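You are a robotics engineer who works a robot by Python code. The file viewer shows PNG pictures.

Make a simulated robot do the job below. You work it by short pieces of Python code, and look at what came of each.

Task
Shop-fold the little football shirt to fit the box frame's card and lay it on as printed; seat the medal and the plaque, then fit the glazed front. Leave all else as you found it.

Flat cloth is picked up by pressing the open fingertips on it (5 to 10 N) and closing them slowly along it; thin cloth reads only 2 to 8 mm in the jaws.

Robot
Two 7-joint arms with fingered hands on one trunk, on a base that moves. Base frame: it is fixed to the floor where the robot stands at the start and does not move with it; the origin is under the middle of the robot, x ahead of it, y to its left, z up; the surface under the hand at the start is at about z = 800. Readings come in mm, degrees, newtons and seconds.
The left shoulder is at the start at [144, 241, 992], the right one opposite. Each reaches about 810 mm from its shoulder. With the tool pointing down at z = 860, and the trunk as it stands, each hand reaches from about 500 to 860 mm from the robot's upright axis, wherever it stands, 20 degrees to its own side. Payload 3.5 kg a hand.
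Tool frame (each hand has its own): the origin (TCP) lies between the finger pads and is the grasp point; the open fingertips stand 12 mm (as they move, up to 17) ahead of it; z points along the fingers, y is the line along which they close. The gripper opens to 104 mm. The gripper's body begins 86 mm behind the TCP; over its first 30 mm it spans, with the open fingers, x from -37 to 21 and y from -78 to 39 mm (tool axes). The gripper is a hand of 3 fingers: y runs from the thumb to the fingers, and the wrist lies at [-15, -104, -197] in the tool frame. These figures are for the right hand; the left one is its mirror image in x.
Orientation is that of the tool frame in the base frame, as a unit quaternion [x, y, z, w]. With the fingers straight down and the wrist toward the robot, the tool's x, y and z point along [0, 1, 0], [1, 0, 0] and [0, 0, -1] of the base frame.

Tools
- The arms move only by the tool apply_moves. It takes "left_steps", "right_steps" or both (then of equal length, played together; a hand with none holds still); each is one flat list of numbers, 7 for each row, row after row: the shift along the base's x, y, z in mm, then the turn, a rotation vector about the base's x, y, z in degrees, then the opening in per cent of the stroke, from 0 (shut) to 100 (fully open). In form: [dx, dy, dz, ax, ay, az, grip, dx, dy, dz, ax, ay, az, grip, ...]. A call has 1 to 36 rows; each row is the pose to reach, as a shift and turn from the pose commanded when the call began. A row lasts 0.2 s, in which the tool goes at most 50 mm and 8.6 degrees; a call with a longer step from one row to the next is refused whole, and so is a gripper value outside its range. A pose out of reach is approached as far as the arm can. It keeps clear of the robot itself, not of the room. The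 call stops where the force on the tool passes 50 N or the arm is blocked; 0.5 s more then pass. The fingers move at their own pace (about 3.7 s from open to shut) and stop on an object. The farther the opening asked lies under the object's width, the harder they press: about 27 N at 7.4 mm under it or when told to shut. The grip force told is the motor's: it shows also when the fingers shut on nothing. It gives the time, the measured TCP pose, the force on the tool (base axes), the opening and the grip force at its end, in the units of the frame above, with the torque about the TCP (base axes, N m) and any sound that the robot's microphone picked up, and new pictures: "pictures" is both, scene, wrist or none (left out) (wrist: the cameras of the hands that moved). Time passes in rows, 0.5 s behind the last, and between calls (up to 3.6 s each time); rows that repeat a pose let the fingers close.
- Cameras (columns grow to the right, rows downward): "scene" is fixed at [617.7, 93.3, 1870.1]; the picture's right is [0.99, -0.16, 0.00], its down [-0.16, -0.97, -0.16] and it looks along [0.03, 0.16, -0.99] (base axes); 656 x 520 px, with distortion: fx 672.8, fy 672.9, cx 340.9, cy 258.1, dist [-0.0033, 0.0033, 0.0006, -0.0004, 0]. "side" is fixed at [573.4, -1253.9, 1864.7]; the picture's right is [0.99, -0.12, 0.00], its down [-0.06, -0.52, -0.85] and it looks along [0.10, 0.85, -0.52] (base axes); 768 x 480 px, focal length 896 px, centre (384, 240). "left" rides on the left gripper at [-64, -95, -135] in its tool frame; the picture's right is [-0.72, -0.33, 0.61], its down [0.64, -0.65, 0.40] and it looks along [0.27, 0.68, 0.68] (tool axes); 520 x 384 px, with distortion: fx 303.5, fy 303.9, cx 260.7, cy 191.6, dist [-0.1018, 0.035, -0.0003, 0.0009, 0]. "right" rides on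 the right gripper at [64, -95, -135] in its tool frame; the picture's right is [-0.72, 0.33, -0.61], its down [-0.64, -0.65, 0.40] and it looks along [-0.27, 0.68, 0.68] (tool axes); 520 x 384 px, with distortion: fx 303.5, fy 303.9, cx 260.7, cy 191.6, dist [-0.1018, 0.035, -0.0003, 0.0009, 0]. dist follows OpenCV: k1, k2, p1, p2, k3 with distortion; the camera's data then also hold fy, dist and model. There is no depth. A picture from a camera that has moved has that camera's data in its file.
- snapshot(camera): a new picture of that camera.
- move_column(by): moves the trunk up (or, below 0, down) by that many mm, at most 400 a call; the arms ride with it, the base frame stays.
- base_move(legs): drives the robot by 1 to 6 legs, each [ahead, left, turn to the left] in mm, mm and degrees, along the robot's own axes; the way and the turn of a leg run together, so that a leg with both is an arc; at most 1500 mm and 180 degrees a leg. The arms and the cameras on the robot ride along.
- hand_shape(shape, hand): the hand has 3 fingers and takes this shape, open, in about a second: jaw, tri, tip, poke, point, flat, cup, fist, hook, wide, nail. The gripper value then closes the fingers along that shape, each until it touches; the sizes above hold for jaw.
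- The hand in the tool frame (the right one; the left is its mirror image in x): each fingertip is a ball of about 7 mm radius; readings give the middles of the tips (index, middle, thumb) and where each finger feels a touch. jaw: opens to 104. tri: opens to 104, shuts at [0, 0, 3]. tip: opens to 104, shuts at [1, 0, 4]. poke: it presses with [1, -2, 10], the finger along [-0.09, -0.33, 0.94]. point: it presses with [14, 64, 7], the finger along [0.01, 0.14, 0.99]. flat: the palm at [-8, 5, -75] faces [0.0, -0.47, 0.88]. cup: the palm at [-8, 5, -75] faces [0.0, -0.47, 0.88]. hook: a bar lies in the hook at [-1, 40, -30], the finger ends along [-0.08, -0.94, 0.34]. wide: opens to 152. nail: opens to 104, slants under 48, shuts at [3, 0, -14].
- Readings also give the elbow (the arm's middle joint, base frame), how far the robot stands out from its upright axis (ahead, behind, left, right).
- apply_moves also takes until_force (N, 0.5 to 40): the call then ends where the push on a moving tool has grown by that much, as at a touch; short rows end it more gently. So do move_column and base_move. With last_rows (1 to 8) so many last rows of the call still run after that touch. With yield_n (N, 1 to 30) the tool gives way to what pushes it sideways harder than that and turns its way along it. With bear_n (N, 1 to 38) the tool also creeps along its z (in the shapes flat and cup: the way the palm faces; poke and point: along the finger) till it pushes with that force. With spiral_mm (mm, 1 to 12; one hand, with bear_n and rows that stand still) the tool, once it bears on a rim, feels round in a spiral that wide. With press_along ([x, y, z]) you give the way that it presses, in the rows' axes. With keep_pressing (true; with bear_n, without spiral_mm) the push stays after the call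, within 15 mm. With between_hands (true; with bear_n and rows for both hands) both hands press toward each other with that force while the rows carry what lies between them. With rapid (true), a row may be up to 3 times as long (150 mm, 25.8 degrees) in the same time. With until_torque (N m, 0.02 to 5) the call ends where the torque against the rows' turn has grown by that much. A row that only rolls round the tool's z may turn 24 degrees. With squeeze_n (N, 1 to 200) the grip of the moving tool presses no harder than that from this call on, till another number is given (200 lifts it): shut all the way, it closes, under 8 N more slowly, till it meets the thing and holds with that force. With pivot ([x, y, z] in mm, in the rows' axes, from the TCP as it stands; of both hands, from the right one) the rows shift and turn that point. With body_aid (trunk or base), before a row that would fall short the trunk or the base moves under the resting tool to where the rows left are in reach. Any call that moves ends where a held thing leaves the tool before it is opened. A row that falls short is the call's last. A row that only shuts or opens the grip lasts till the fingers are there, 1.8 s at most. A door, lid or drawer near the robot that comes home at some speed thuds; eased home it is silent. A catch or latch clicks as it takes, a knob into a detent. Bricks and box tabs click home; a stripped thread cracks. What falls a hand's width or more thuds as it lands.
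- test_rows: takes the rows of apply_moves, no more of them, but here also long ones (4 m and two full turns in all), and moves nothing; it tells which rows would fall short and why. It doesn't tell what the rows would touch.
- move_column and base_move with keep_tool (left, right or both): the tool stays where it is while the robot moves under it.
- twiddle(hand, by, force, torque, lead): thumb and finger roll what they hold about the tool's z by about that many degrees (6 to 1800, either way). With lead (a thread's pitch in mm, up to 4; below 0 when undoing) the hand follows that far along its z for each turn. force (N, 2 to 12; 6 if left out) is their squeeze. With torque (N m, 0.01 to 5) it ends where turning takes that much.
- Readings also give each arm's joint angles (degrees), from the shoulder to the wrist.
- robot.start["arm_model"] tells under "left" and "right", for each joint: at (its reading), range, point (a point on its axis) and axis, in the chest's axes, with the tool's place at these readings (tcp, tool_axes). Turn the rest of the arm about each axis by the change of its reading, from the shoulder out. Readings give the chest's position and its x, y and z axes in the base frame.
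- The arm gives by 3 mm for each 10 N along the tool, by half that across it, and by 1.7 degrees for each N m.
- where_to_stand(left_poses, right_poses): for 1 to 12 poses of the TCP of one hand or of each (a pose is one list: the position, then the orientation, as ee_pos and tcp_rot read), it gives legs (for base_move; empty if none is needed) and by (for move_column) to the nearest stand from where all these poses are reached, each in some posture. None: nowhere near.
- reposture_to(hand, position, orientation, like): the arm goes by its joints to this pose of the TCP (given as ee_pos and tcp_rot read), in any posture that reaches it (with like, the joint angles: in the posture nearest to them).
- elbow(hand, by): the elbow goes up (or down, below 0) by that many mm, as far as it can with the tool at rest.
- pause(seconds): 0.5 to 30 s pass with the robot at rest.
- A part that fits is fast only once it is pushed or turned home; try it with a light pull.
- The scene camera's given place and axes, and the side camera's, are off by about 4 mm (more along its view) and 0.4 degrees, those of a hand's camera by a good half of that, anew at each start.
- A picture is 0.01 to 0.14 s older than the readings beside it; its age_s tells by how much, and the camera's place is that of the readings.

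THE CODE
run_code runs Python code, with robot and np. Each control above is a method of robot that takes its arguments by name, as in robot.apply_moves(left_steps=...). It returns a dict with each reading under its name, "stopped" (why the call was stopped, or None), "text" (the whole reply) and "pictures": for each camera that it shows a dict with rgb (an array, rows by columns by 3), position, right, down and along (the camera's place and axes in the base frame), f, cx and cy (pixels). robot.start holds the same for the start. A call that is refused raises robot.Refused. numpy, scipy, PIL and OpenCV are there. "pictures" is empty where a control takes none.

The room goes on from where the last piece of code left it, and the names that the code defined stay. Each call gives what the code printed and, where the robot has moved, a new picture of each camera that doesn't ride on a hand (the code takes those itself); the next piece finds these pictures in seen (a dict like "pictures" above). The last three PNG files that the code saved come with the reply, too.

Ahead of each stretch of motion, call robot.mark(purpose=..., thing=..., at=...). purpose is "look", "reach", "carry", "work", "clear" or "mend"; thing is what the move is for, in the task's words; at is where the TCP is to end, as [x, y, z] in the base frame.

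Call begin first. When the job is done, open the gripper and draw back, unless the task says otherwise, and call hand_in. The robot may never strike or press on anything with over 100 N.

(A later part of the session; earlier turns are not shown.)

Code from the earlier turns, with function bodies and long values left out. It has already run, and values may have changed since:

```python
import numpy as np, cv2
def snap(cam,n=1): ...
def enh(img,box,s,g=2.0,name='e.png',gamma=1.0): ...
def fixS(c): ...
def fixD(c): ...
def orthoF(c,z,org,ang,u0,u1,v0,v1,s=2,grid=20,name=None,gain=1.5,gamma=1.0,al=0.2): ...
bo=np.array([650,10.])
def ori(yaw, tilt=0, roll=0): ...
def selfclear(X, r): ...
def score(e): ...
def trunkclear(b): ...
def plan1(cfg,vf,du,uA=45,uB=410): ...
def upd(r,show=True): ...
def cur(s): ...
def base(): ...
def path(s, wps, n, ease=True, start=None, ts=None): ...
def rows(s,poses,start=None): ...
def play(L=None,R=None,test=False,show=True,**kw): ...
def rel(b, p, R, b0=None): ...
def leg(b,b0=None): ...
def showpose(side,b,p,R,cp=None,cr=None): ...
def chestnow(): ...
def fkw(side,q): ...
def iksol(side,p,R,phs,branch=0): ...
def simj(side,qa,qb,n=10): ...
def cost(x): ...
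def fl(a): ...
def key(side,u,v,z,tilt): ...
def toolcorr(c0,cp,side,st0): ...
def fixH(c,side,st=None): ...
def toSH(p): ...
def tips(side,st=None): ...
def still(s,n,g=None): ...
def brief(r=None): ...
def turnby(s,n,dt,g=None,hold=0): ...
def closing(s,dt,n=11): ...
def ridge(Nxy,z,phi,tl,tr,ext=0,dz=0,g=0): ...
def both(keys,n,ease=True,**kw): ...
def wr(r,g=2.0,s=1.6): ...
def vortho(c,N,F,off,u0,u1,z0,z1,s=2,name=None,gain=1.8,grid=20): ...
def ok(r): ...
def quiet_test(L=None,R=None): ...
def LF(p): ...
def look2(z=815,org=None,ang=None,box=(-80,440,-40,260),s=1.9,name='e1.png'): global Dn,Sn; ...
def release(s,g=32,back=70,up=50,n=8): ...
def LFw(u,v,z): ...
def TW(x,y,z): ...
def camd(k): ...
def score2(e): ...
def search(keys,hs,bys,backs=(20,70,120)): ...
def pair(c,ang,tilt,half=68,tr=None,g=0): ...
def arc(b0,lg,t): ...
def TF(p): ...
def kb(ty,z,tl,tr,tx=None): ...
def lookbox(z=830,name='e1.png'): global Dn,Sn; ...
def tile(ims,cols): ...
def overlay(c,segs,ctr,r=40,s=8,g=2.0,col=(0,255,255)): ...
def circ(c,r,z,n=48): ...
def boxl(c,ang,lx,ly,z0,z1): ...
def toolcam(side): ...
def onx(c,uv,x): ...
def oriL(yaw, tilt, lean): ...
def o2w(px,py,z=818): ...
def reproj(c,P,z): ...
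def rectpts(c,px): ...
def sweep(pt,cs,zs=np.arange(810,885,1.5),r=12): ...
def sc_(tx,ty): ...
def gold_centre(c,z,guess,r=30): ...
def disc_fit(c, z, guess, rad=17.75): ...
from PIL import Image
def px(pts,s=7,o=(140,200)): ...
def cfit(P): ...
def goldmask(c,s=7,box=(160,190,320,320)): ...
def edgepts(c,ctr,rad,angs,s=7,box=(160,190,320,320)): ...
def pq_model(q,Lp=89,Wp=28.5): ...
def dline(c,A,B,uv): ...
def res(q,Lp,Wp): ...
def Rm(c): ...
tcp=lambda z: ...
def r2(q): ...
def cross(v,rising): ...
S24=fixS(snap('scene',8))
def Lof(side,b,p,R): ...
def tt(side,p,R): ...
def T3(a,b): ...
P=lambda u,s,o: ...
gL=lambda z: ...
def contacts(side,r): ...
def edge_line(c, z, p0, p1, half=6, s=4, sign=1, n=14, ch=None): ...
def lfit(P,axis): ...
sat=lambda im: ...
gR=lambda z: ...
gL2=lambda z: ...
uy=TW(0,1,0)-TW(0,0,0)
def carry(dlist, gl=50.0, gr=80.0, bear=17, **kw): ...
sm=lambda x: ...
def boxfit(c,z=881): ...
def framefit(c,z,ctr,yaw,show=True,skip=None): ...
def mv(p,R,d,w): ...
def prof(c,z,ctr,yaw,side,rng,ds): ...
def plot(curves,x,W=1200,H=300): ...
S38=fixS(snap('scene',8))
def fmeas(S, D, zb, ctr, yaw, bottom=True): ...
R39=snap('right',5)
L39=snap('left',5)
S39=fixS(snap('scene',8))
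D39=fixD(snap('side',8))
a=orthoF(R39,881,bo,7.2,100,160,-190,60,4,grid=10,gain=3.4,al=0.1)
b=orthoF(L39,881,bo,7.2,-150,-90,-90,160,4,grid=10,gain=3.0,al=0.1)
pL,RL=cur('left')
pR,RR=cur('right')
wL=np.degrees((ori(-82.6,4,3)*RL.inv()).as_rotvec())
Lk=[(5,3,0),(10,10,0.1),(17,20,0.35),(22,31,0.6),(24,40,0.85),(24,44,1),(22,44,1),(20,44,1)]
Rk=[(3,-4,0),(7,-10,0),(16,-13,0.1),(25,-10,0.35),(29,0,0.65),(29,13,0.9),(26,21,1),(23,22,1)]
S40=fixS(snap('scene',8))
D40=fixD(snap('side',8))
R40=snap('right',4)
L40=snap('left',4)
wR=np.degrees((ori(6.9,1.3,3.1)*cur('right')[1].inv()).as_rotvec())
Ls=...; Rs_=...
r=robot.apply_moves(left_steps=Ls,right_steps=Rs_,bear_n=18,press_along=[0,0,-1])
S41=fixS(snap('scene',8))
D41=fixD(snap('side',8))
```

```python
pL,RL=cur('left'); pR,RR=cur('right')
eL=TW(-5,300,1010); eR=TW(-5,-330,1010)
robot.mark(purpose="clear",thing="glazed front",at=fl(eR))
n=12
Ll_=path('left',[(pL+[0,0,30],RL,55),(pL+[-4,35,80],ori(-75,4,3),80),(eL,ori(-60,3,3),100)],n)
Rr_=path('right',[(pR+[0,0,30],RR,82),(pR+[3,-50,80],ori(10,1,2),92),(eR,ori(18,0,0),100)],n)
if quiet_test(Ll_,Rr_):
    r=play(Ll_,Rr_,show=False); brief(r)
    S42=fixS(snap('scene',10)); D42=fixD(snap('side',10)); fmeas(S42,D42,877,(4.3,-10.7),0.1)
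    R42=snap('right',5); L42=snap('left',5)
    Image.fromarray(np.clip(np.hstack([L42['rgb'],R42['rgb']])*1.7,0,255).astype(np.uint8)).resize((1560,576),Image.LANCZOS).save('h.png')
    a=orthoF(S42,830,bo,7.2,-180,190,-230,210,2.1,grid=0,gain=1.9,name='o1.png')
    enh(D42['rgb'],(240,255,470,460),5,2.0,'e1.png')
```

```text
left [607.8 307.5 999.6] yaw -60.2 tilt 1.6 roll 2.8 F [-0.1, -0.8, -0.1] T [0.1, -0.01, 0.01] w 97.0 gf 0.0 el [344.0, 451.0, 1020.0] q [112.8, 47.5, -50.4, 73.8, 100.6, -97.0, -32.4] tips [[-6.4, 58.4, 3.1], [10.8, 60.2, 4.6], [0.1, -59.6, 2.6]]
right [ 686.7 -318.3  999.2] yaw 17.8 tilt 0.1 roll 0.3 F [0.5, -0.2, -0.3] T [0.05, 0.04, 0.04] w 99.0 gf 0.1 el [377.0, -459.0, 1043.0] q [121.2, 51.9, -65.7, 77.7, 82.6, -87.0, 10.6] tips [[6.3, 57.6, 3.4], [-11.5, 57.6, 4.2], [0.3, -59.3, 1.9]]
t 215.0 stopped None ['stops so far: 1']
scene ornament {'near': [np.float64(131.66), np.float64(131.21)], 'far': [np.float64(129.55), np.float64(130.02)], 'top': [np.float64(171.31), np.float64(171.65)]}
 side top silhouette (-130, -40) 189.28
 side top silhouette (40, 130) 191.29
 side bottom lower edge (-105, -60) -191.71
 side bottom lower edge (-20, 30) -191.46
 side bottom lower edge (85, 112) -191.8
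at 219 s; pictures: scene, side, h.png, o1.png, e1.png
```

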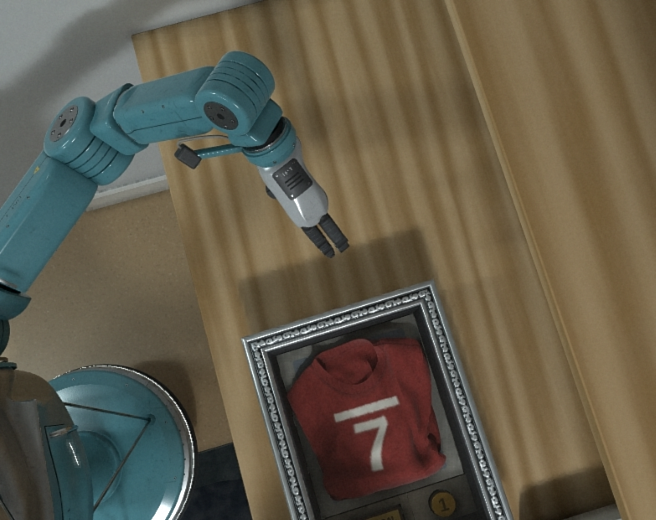

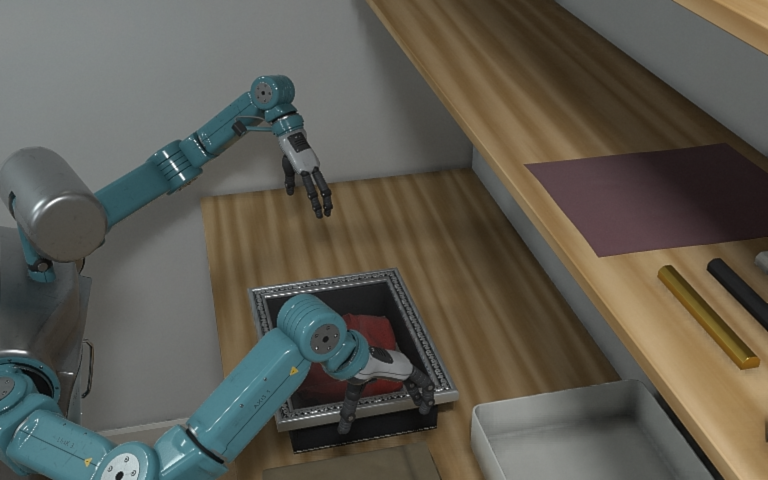

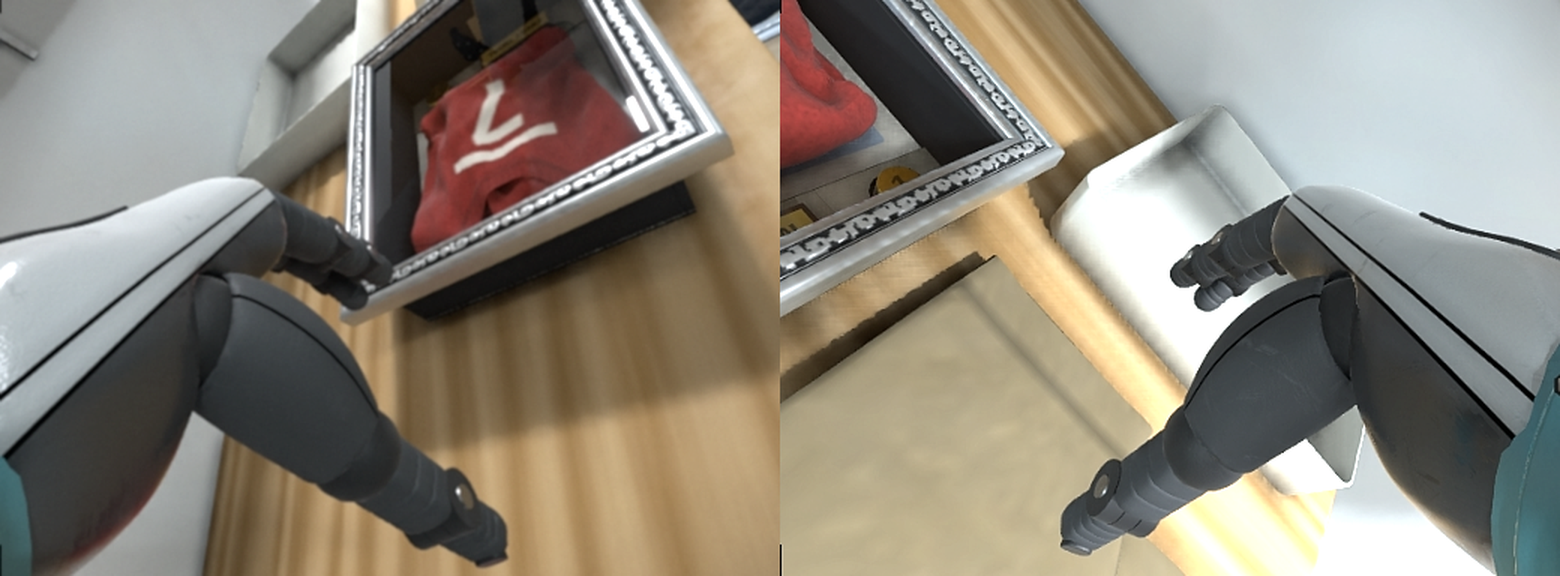

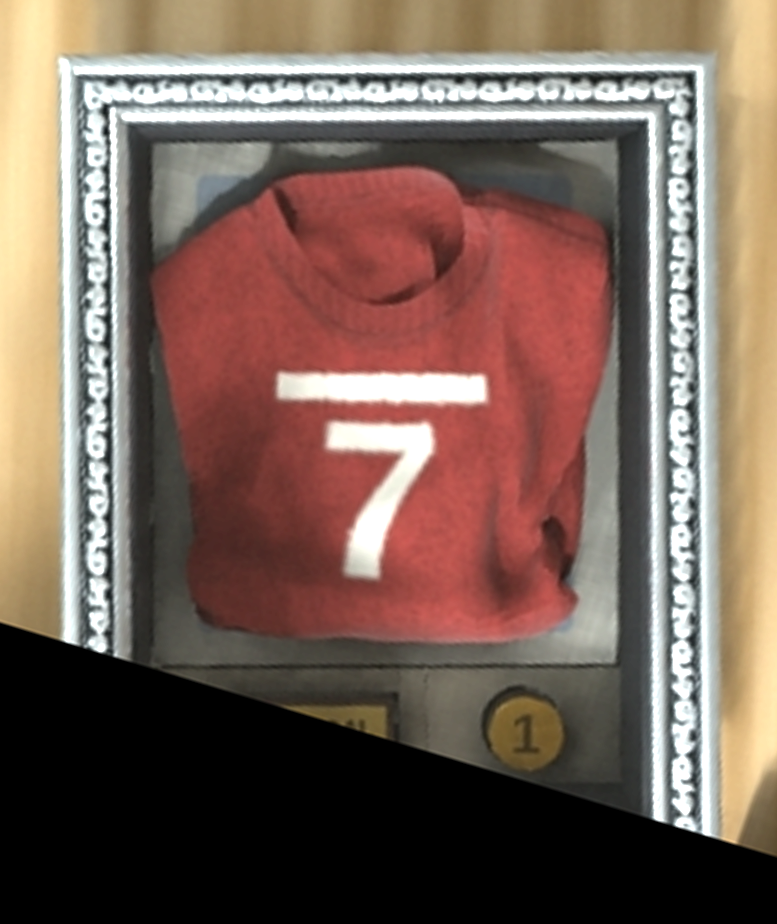

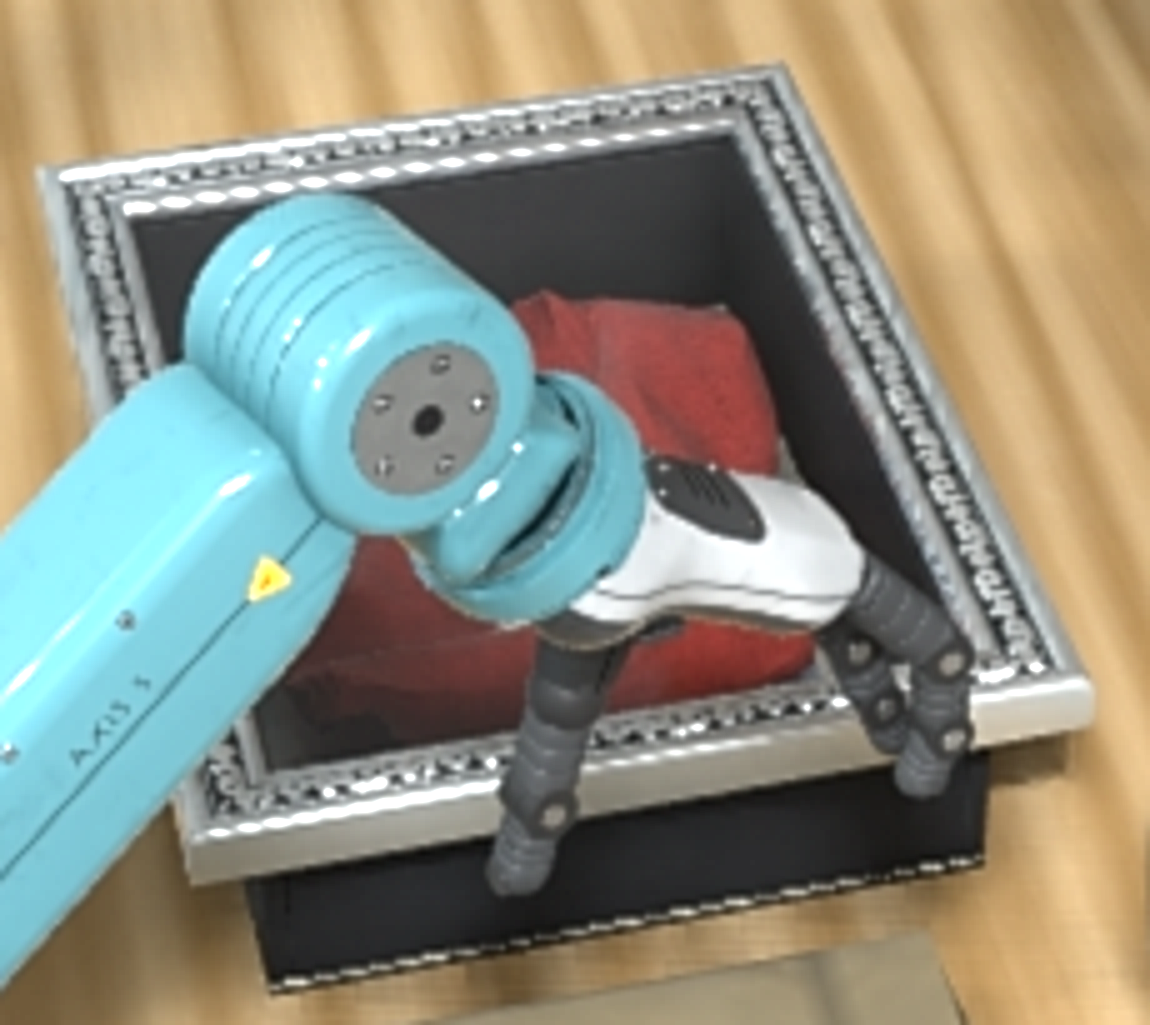

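```python
st=robot.start['pictures']; print(st.keys())
if 'side' in st:
    Image.fromarray(np.vstack([st['side']['rgb'],D42['rgb']])).save('c1.png')
if 'scene' in st:
    Image.fromarray(np.hstack([st['scene']['rgb'],S42['rgb']])).save('c2.png')
```

```text
dict_keys(['scene', 'right', 'left', 'side'])
at 219 s; pictures: c1.png, c2.png
```

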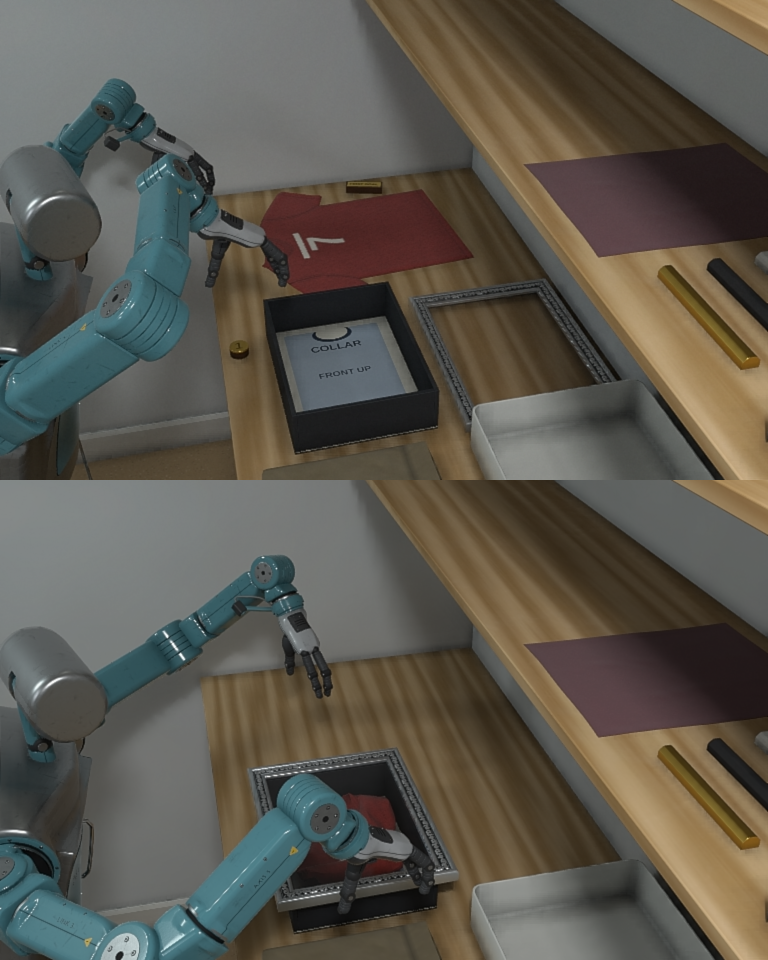

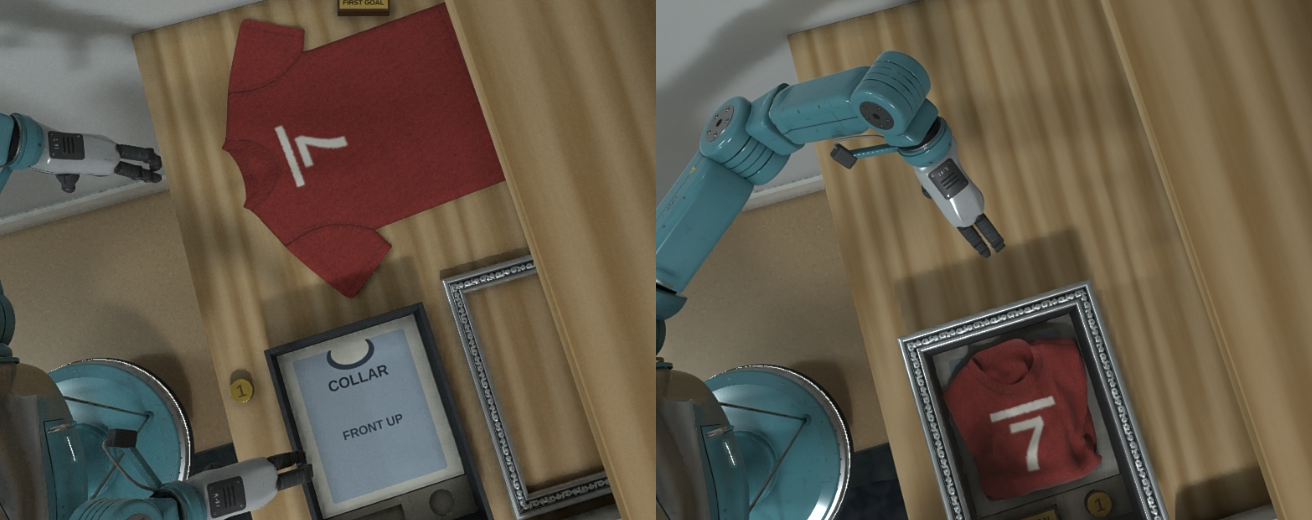

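Request:
hand_in()

```text
Handed in.
```

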